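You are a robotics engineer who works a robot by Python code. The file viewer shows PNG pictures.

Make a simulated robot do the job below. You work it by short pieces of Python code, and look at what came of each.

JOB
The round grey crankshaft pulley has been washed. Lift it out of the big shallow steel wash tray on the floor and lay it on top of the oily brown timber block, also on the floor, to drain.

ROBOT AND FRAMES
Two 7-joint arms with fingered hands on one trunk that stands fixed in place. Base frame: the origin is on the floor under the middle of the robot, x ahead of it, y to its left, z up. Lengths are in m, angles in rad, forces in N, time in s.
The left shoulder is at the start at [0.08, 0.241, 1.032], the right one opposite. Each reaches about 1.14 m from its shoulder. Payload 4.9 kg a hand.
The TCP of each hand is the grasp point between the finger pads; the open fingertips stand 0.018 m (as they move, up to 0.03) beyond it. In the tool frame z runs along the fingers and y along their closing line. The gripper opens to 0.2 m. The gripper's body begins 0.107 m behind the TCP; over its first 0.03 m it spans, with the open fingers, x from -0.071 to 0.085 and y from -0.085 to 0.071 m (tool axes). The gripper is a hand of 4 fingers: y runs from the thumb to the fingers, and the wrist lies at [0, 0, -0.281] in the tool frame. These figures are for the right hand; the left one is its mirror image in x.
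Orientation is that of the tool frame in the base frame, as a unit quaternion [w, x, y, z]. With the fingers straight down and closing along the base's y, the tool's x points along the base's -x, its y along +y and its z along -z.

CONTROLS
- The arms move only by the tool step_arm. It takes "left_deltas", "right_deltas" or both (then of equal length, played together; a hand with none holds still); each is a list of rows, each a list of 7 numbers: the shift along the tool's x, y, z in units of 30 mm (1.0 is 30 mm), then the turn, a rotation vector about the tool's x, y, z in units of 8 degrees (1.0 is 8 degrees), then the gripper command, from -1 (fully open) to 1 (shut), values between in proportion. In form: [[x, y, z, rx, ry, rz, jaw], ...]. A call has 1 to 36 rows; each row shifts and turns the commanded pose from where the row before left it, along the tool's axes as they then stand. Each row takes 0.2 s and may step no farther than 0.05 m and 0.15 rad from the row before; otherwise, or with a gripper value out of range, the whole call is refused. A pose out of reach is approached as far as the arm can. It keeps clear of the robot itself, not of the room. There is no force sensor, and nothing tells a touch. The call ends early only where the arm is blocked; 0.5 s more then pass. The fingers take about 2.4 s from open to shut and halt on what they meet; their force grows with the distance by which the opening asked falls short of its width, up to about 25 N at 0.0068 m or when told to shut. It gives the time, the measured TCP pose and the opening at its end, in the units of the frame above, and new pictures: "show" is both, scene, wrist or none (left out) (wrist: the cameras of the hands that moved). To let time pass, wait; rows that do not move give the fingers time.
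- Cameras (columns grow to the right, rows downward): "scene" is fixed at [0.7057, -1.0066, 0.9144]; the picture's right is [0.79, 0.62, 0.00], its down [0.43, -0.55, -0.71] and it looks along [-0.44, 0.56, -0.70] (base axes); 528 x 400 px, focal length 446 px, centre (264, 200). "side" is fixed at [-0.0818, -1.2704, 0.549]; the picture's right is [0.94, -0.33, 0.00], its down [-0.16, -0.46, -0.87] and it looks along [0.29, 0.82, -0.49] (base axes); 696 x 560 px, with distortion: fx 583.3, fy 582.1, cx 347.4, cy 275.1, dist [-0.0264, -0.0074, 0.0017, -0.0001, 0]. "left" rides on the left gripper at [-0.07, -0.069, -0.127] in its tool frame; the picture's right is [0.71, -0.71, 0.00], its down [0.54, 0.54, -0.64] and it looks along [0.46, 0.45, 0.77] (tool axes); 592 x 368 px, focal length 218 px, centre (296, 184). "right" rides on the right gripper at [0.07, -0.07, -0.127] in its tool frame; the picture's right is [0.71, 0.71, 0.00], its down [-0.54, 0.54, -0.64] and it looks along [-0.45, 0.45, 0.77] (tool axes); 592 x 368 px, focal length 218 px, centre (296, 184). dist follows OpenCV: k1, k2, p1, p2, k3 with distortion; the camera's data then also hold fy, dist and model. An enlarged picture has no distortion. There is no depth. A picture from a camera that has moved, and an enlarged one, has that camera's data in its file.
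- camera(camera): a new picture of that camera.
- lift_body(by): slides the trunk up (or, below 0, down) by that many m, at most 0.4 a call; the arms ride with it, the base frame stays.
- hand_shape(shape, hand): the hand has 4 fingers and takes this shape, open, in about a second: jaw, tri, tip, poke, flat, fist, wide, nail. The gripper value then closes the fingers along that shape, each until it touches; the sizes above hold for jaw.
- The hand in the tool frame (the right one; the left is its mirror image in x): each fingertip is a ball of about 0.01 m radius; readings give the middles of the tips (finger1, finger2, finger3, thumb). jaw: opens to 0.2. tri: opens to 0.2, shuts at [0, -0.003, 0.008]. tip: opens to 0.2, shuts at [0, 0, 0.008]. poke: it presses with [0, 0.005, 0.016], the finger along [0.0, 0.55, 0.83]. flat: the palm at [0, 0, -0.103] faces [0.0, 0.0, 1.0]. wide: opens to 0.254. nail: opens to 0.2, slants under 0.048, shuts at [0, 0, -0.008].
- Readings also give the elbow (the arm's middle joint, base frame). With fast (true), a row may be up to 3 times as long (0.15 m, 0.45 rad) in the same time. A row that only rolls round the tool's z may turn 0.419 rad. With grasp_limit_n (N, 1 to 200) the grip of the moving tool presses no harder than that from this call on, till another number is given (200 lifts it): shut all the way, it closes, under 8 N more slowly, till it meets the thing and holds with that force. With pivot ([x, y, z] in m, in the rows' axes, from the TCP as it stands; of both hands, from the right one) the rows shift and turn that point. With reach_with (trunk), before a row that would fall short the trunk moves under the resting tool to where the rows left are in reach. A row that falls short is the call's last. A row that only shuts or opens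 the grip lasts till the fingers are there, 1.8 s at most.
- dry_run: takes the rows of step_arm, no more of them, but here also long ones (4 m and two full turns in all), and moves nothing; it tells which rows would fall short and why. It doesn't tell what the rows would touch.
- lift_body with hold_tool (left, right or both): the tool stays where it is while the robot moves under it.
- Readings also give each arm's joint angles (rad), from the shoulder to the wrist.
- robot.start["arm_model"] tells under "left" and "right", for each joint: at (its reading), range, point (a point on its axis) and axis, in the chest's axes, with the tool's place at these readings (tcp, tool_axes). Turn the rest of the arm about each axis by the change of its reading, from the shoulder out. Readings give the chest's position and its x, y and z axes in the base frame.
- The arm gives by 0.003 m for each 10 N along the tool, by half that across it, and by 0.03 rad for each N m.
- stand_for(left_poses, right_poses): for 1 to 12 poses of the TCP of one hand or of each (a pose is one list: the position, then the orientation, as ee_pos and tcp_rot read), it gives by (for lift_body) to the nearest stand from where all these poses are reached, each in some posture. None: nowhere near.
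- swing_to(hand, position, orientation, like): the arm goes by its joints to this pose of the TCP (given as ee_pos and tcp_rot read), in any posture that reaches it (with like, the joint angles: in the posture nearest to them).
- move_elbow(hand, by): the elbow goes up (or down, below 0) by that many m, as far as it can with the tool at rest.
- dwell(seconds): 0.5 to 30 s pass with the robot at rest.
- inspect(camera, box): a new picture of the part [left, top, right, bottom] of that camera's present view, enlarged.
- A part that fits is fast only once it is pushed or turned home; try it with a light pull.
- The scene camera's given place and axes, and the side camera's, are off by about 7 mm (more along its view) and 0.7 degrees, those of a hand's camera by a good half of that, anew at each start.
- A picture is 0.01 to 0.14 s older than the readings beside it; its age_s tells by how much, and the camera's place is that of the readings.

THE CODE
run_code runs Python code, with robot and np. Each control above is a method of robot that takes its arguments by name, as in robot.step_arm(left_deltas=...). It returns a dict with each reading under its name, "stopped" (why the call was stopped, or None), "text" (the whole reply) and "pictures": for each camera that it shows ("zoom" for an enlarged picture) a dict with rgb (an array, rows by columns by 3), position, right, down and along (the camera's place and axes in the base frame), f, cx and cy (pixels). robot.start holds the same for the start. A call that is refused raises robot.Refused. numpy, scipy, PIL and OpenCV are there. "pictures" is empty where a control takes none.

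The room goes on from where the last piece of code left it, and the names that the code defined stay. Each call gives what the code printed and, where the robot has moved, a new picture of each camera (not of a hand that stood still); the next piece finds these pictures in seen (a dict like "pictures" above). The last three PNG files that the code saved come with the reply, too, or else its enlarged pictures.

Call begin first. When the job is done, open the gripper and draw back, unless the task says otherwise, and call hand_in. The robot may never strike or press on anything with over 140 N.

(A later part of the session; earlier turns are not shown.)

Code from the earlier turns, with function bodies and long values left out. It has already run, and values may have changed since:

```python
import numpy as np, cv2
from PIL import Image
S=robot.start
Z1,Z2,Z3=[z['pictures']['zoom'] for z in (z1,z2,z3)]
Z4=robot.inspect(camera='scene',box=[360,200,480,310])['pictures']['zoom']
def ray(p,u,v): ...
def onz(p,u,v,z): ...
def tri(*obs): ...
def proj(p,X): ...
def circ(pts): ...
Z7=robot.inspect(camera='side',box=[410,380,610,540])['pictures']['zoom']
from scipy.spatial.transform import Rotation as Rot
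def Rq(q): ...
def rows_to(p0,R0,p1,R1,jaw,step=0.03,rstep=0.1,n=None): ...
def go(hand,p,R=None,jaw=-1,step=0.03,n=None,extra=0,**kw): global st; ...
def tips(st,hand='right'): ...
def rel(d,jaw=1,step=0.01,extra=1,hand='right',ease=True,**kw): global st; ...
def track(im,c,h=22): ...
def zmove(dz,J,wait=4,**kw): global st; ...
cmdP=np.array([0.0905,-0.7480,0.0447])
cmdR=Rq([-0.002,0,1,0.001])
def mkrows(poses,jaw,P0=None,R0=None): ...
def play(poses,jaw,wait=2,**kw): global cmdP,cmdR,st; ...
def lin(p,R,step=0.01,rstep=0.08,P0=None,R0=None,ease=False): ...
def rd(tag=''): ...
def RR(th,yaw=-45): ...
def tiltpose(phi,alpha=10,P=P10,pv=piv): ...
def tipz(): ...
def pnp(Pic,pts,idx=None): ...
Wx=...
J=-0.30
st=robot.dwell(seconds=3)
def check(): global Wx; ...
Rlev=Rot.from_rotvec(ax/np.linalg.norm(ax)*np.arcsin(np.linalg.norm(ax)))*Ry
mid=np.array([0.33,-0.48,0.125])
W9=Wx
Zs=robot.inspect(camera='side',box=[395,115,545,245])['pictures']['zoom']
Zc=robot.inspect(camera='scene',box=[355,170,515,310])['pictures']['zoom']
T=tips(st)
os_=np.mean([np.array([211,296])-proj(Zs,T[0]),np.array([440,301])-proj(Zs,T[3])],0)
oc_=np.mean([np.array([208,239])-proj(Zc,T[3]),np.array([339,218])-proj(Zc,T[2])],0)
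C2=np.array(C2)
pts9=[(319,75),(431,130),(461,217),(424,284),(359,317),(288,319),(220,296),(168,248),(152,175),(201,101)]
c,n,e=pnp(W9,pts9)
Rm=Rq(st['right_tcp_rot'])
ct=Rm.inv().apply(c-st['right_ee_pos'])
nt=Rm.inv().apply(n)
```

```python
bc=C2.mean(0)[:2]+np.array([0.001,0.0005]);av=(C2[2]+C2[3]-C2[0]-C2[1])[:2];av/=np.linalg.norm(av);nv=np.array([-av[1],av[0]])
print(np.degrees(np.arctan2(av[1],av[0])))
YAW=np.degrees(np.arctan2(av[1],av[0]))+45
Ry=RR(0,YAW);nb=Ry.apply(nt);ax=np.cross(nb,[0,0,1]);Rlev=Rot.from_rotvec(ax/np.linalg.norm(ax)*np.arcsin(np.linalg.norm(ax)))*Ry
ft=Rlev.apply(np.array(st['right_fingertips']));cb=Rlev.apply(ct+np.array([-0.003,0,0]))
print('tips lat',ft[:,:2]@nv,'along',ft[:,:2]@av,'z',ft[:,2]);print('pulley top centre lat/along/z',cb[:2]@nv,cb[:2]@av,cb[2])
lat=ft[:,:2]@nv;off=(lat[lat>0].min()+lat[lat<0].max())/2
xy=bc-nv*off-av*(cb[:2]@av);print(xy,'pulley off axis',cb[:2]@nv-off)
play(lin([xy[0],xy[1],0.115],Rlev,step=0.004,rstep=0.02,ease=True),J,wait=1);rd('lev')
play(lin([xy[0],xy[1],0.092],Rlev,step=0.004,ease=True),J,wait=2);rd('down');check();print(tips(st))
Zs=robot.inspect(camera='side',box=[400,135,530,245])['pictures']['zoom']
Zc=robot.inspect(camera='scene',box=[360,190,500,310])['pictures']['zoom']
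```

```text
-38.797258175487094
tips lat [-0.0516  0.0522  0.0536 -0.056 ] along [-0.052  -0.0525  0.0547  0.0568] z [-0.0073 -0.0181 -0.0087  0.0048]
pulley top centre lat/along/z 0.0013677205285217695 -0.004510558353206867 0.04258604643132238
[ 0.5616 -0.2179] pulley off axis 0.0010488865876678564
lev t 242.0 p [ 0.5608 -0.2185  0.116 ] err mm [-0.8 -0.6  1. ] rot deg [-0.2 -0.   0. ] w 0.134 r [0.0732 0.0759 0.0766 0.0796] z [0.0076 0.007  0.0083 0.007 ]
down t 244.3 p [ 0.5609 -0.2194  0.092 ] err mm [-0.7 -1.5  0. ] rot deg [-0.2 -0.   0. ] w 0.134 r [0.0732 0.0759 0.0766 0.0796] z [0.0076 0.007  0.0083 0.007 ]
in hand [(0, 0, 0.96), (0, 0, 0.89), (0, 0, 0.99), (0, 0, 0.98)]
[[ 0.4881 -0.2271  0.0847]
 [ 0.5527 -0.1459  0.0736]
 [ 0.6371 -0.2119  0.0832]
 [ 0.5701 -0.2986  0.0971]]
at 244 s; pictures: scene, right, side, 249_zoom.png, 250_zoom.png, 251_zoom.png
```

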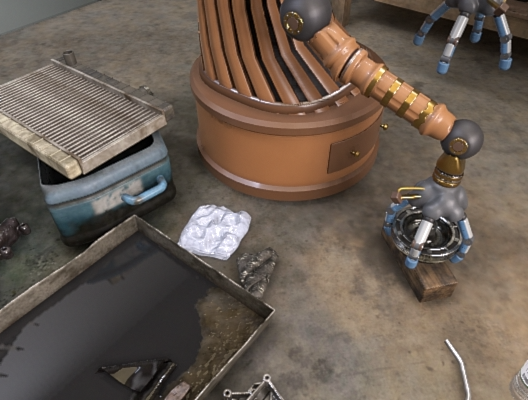

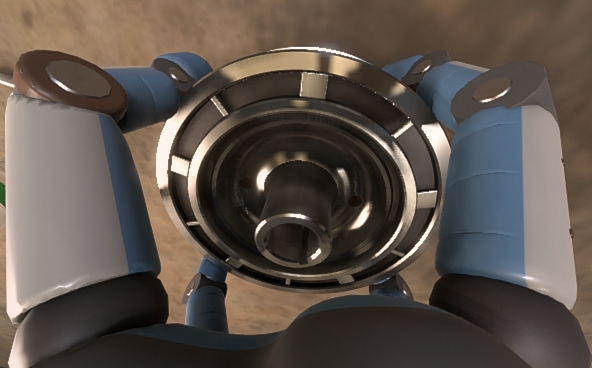

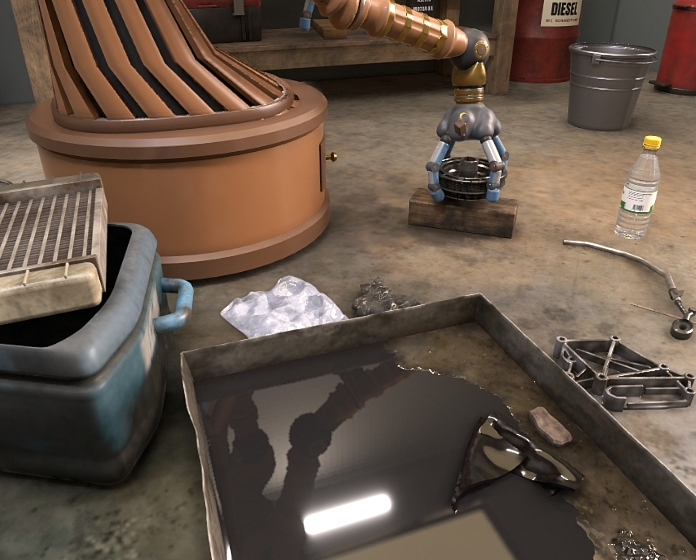

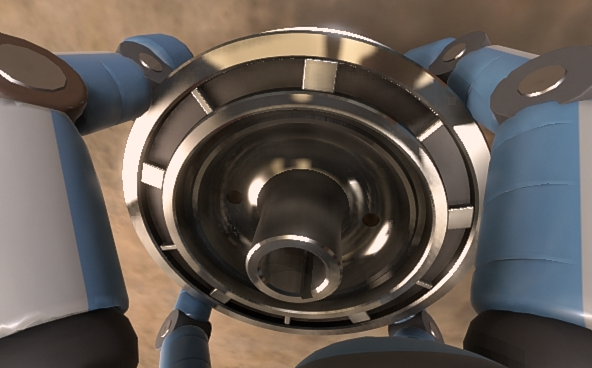

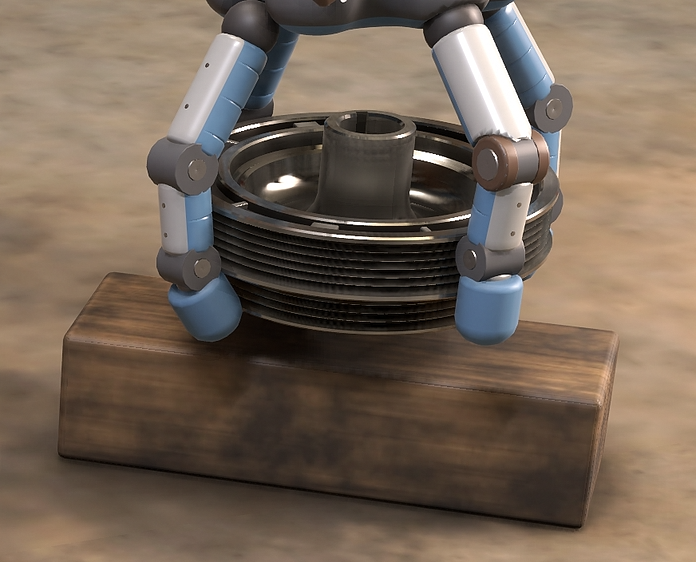

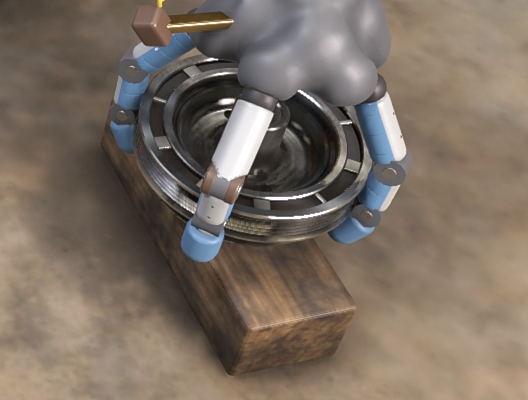

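```python
refc=Zc['rgb'].copy();refs=Zs['rgb'].copy()
def tr2(im,rf,c,h=20,s=15):
    g=lambda a:cv2.cvtColor(a,cv2.COLOR_RGB2GRAY).astype(np.float32)
    t=g(rf)[c[1]-h:c[1]+h,c[0]-h:c[0]+h];x0,y0=max(0,c[0]-h-s),max(0,c[1]-h-s)
    r=cv2.matchTemplate(g(im)[y0:c[1]+h+s,x0:c[0]+h+s],t,cv2.TM_CCOEFF_NORMED);_,m,_,l=cv2.minMaxLoc(r)
    return (l[0]+x0+h-c[0],l[1]+y0+h-c[1],round(m,2))
for z in (0.080,0.073,0.068,0.065,0.062,0.059,0.056):
    play(lin([xy[0],xy[1],z],Rlev,step=0.002),J,wait=3);rd(z)
    Zs=robot.inspect(camera='side',box=[400,135,530,245])['pictures']['zoom']
    print('   block',tr2(Zs['rgb'],refs,(68,450)),tr2(Zs['rgb'],refs,(585,515)),tr2(Zs['rgb'],refs,(605,345)))
    if st['right_ee_pos'][2]-z>0.002: break
check()
Zc=robot.inspect(camera='scene',box=[360,190,500,310])['pictures']['zoom']
```

```text
0.08 t 246.2 p [ 0.5622 -0.2181  0.081 ] err mm [ 0.6 -0.2  1. ] rot deg [ 0.3  0.  -0.1] w 0.134 r [0.0738 0.0762 0.0766 0.0796] z [0.0076 0.0075 0.0083 0.007 ]
   block (0, 0, 1.0) (0, 0, 1.0) (0, 0, 0.99)
0.073 t 247.7 p [ 0.5618 -0.2168  0.0732] err mm [0.2 1.1 0.2] rot deg [ 0.  -0.1 -0.3] w 0.1341 r [0.0738 0.0768 0.0769 0.0796] z [0.0076 0.0073 0.008  0.007 ]
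   block (0, 0, 1.0) (0, 0, 1.0) (0, 0, 0.99)
0.068 t 249.0 p [ 0.5617 -0.2188  0.0701] err mm [ 0.1 -0.9  2.1] rot deg [ 0.2 -0.2 -0.2] w 0.1341 r [0.0738 0.0769 0.0769 0.0796] z [0.0076 0.0074 0.008  0.007 ]
   block (0, 0, 1.0) (0, 0, 1.0) (0, 0, 0.99)
in hand [(1, 2, 0.97), (-1, 1, 0.87), (1, 0, 0.97), (0, 2, 0.94)]
at 249 s; pictures: scene, right, side, 258_zoom.png, 259_zoom.png, 260_zoom.png
```

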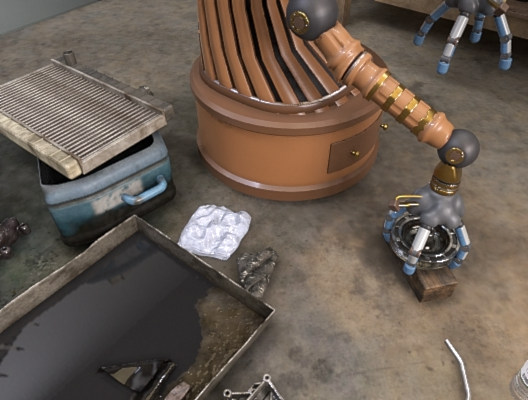

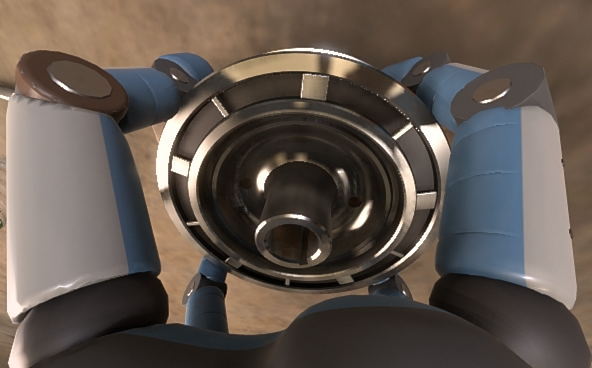

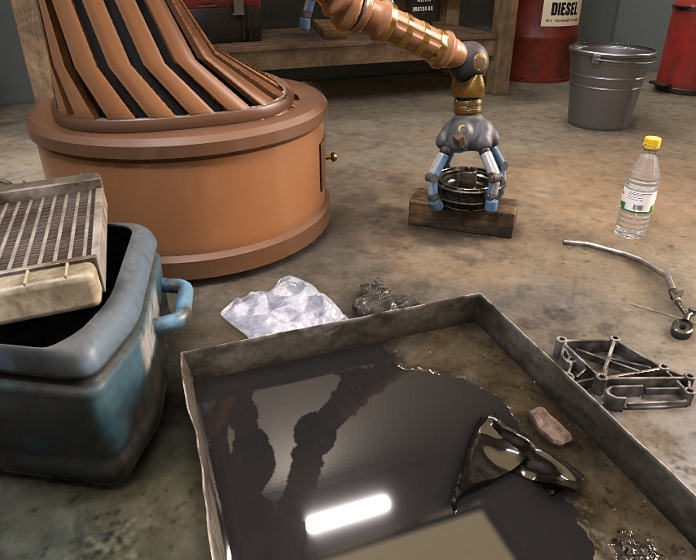

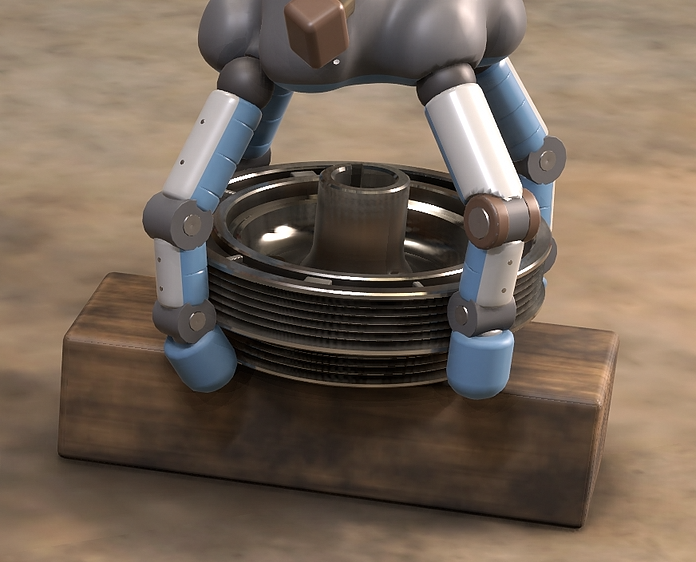

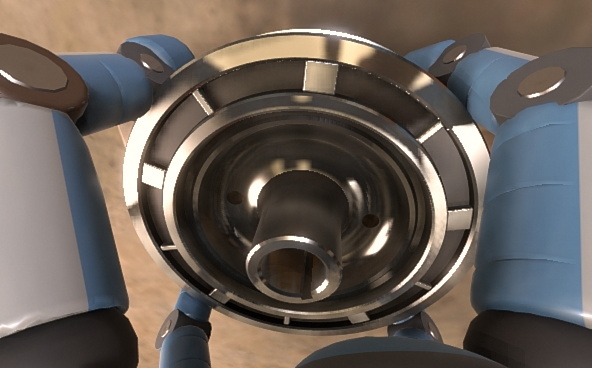

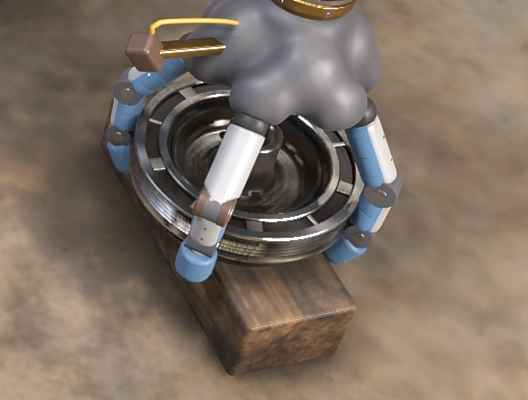

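```python
for z in (0.066,0.064):
    play(lin([xy[0],xy[1],z],Rlev,step=0.002),J,wait=3);rd(z)
    Zs=robot.inspect(camera='side',box=[400,135,530,245])['pictures']['zoom']
    print('   block',tr2(Zs['rgb'],refs,(68,450)),tr2(Zs['rgb'],refs,(585,515)),tr2(Zs['rgb'],refs,(605,345)))
    check()
Zq=robot.inspect(camera='side',box=[425,175,505,230])['pictures']['zoom']
```

```text
0.066 t 250.1 p [ 0.5612 -0.2176  0.0687] err mm [-0.4  0.3  2.7] rot deg [ 0.2 -0.2 -0.2] w 0.1341 r [0.0738 0.0769 0.0769 0.0796] z [0.0076 0.0074 0.008  0.007 ]
   block (0, 0, 0.99) (0, 0, 1.0) (0, 0, 0.99)
in hand [(1, 2, 0.97), (-1, 2, 0.89), (1, 0, 0.97), (0, 2, 0.94)]
0.064 t 251.2 p [ 0.5613 -0.2176  0.0685] err mm [-0.3  0.3  4.5] rot deg [-0.1  0.1 -0.2] w 0.134 r [0.0738 0.0769 0.0769 0.0796] z [0.0076 0.0074 0.008  0.007 ]
   block (0, 0, 0.99) (0, 0, 1.0) (0, 0, 0.99)
in hand [(1, 2, 0.97), (-1, 2, 0.88), (1, 0, 0.97), (0, 2, 0.94)]
at 251 s; pictures: scene, side, 266_zoom.png, 267_zoom.png, 268_zoom.png
```

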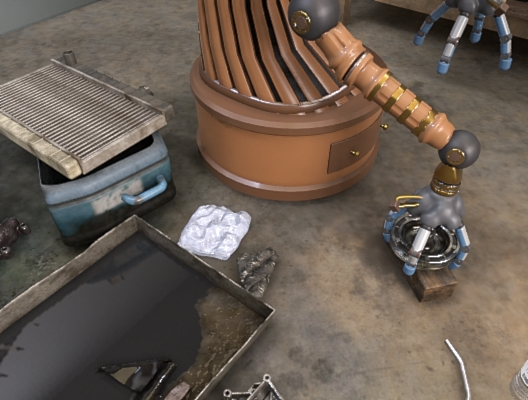

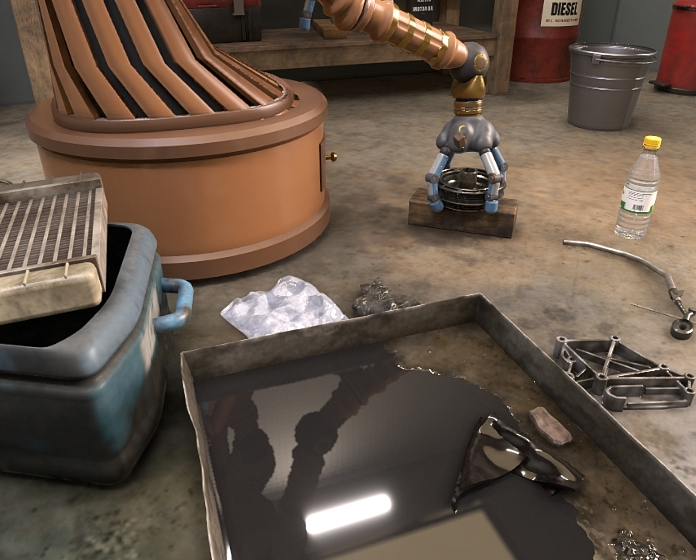

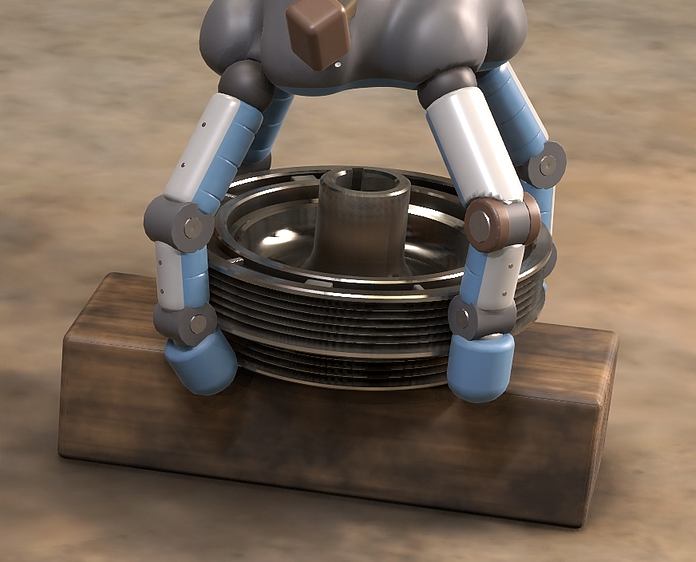

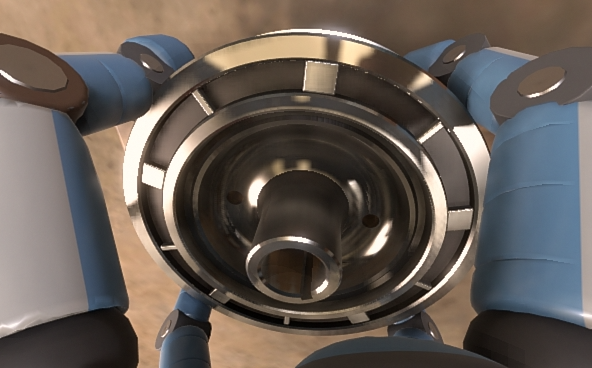

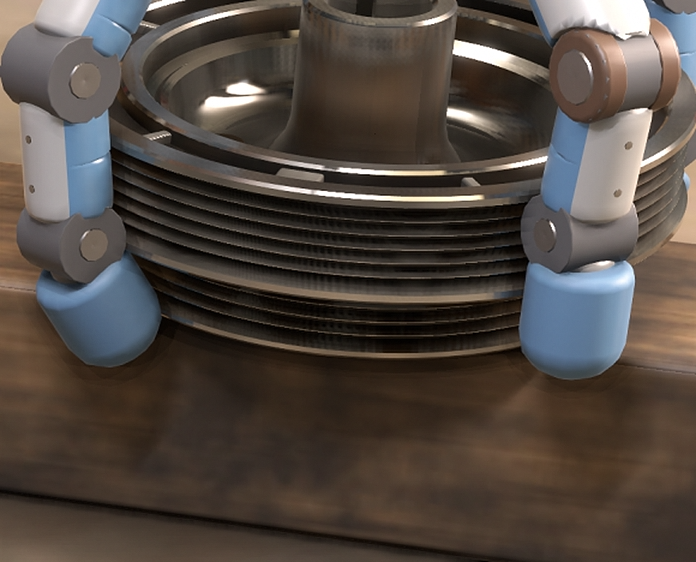

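```python
play(lin([xy[0],xy[1],0.0665],Rlev,step=0.002),J,wait=1);rd('ease')
play([(cmdP,cmdR)]*5,[-0.45,-0.6,-0.75,-0.9,-1.0],wait=1);rd('open')
st=robot.dwell(seconds=2);rd('dw')
Zs=robot.inspect(camera='side',box=[400,135,530,245])['pictures']['zoom']
print('   block',tr2(Zs['rgb'],refs,(68,450)),tr2(Zs['rgb'],refs,(585,515)),tr2(Zs['rgb'],refs,(605,345)))
Zc=robot.inspect(camera='scene',box=[360,190,500,310])['pictures']['zoom']
```

```text
ease t 251.9 p [ 0.5612 -0.2176  0.0687] err mm [-0.4  0.3  2.2] rot deg [ 0.  -0.1 -0.1] w 0.1341 r [0.0738 0.0769 0.0769 0.0796] z [0.0076 0.0074 0.008  0.007 ]
open t 255.5 p [ 0.5618 -0.219   0.0678] err mm [ 0.2 -1.1  1.3] rot deg [-0.1 -0.1  0. ] w 0.1999 r [0.1096 0.1099 0.1091 0.1104] z [0.0078 0.0078 0.0081 0.0084]
dw t 257.5 p [ 0.5618 -0.219   0.0678] err mm [ 0.2 -1.1  1.3] rot deg [-0.1 -0.1  0. ] w 0.1999 r [0.1096 0.1099 0.1091 0.1104] z [0.0078 0.0078 0.0081 0.0084]
   block (0, 0, 0.99) (0, 0, 0.99) (0, 0, 0.97)
at 258 s; pictures: scene, right, side, 273_zoom.png, 274_zoom.png
```

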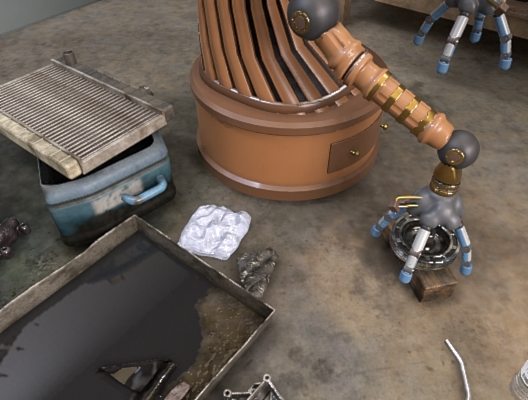

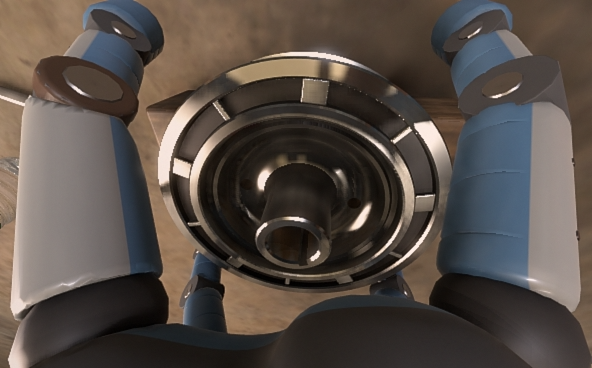

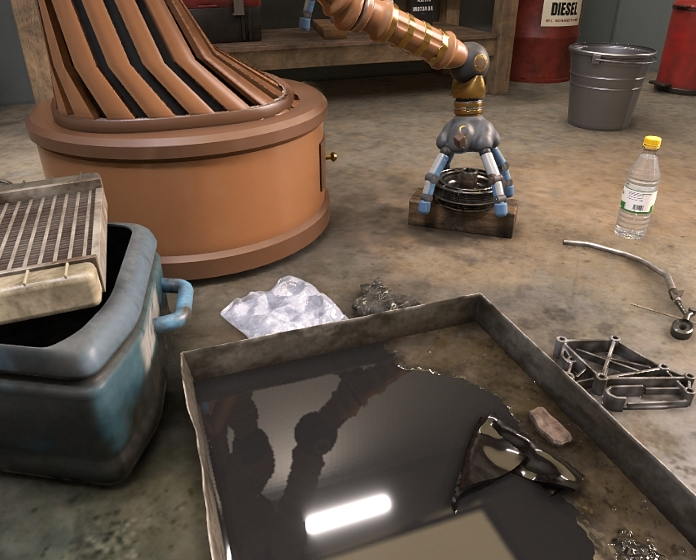

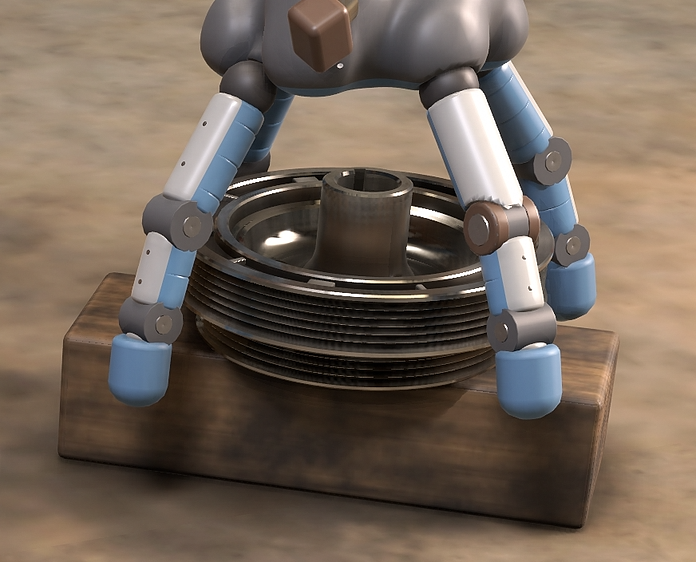

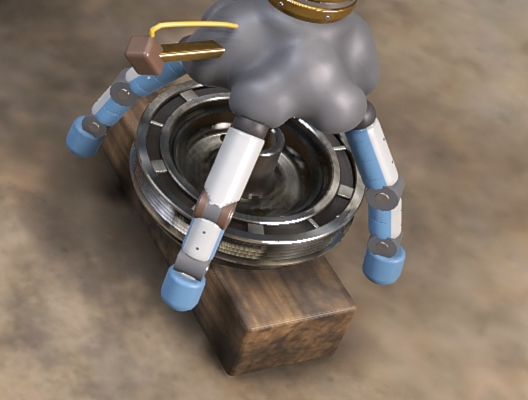

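```python
play(lin(cmdP+[0,0,0.10],Rlev,step=0.008),-1,wait=0);rd('up')
play(lin([xy[0],xy[1],0.25],RR(0,YAW),step=0.02),-1,wait=2);rd('up')
Wf=robot.inspect(camera='right',box=[170,0,430,165])['pictures']['zoom']
play(lin([0.42,-0.45,0.38],RR(0,YAW),step=0.03,ease=True),-1,wait=2);rd('away')
A=robot.inspect(camera='side',box=[400,135,530,245])['pictures']['zoom']
st=robot.dwell(seconds=10)
B=robot.inspect(camera='side',box=[400,135,530,245])['pictures']['zoom']
print('pulley drift',tr2(B['rgb'],A['rgb'],(367,185)),tr2(B['rgb'],A['rgb'],(230,262)))
Zc=robot.inspect(camera='scene',box=[360,190,500,310])['pictures']['zoom']
Sn=robot.camera(camera='side')['pictures']['side']['rgb'];S0=S['pictures']['side']['rgb']
for nm,c_ in dict(tray1=(479,297),tray2=(186,356),rag=(500,450),soap=(550,425),cloth=(270,315),dark=(378,298),bottle=(640,200),bracket=(620,375),hose=(670,295),bin=(172,300),block=(415,218)).items():
    print(nm,tr2(Sn,S0,c_,h=10,s=10))
Image.fromarray(Wf['rgb']).save('f1.png');Image.fromarray(B['rgb']).save('f2.png');Image.fromarray(Zc['rgb']).save('f3.png')
```

```text
up t 260.5 p [ 0.5611 -0.2194  0.1657] err mm [-0.5 -1.5 -0.8] rot deg [-0.1 -0.2  0.1] w 0.1999 r [0.1096 0.1099 0.1091 0.1104] z [0.0078 0.0078 0.0081 0.0084]
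up t 262.1 p [ 0.5628 -0.2185  0.2519] err mm [ 1.2 -0.6  1.9] rot deg [ 0.1 -0.1  0.1] w 0.1999 r [0.1096 0.1099 0.1091 0.1104] z [0.0078 0.0078 0.0081 0.0084]
away t 266.1 p [ 0.4189 -0.4498  0.3823] err mm [-1.1  0.2  2.3] rot deg [ 0.2 -0.1  0.1] w 0.1999 r [0.1096 0.1099 0.1091 0.1104] z [0.0078 0.0078 0.0081 0.0084]
pulley drift (0, 0, 1.0) (0, 0, 1.0)
tray1 (0, 0, 1.0)
tray2 (0, 0, 1.0)
rag (6, 2, 0.91)
soap (0, 0, 0.99)
cloth (0, 0, 0.99)
dark (0, 0, 0.96)
bottle (0, 0, 1.0)
bracket (0, 0, 1.0)
hose (0, 0, 1.0)
bin (0, 0, 1.0)
block (0, 0, 0.94)
at 276 s; pictures: scene, right, side, f1.png, f2.png, f3.png
```

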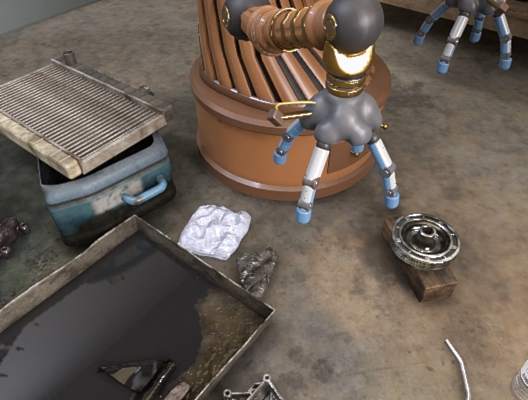

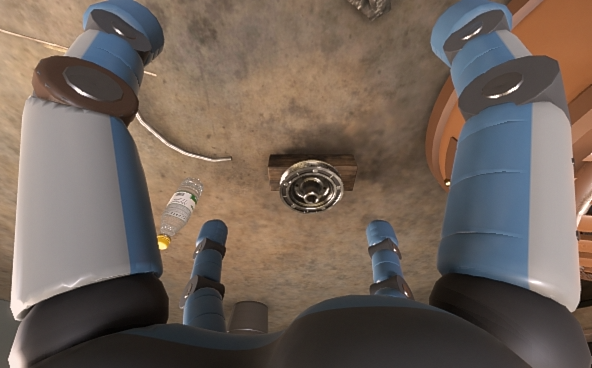

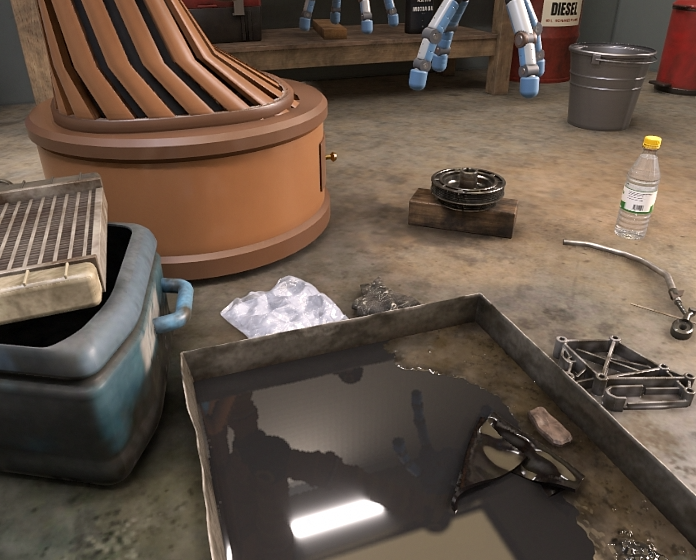

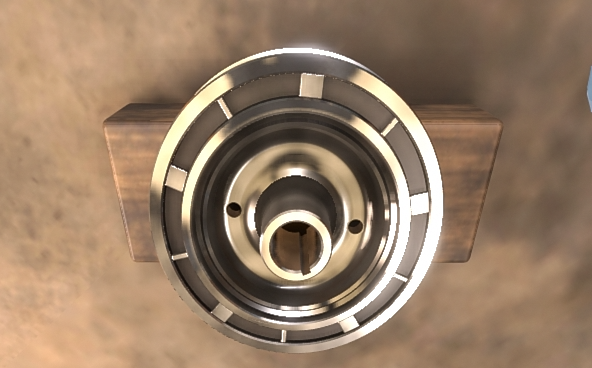

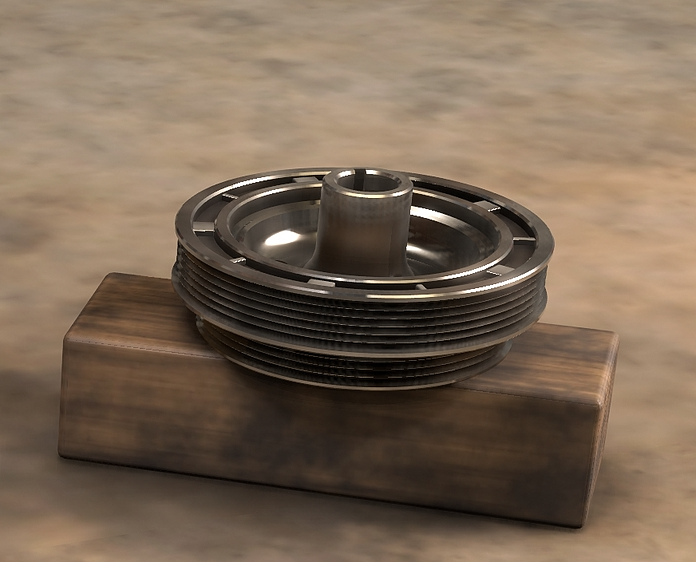

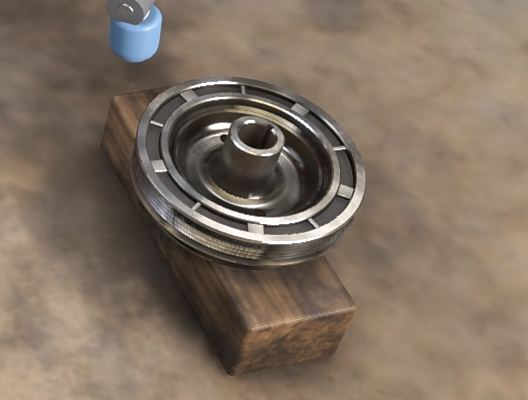

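```python
Z7b=robot.inspect(camera='side',box=[410,380,610,540])['pictures']['zoom']
print([tr2(Z7b['rgb'],Z7['rgb'],c_,h=18) for c_ in [(155,450),(598,345),(572,388),(485,400)]])
```

```text
[(0, 0, 0.92), (0, 0, 0.99), (0, 0, 0.99), (0, 0, 0.98)]
at 276 s; pictures: 286_zoom.png
```

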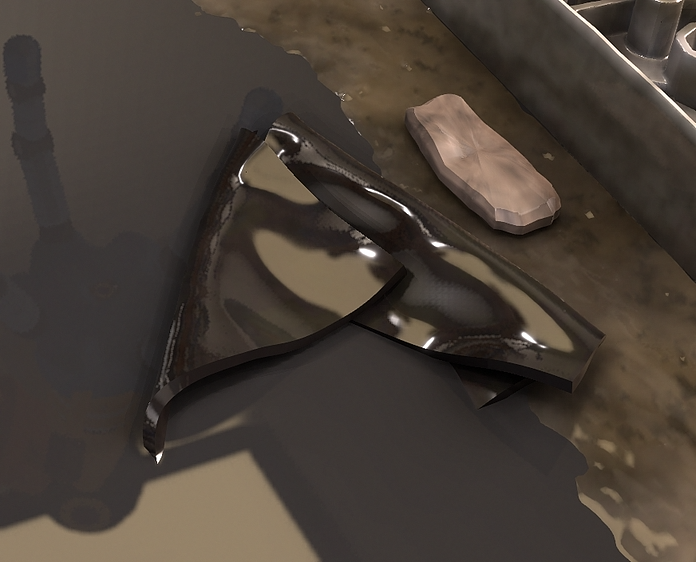

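Request:
hand_in()

```text
Handed in.
```

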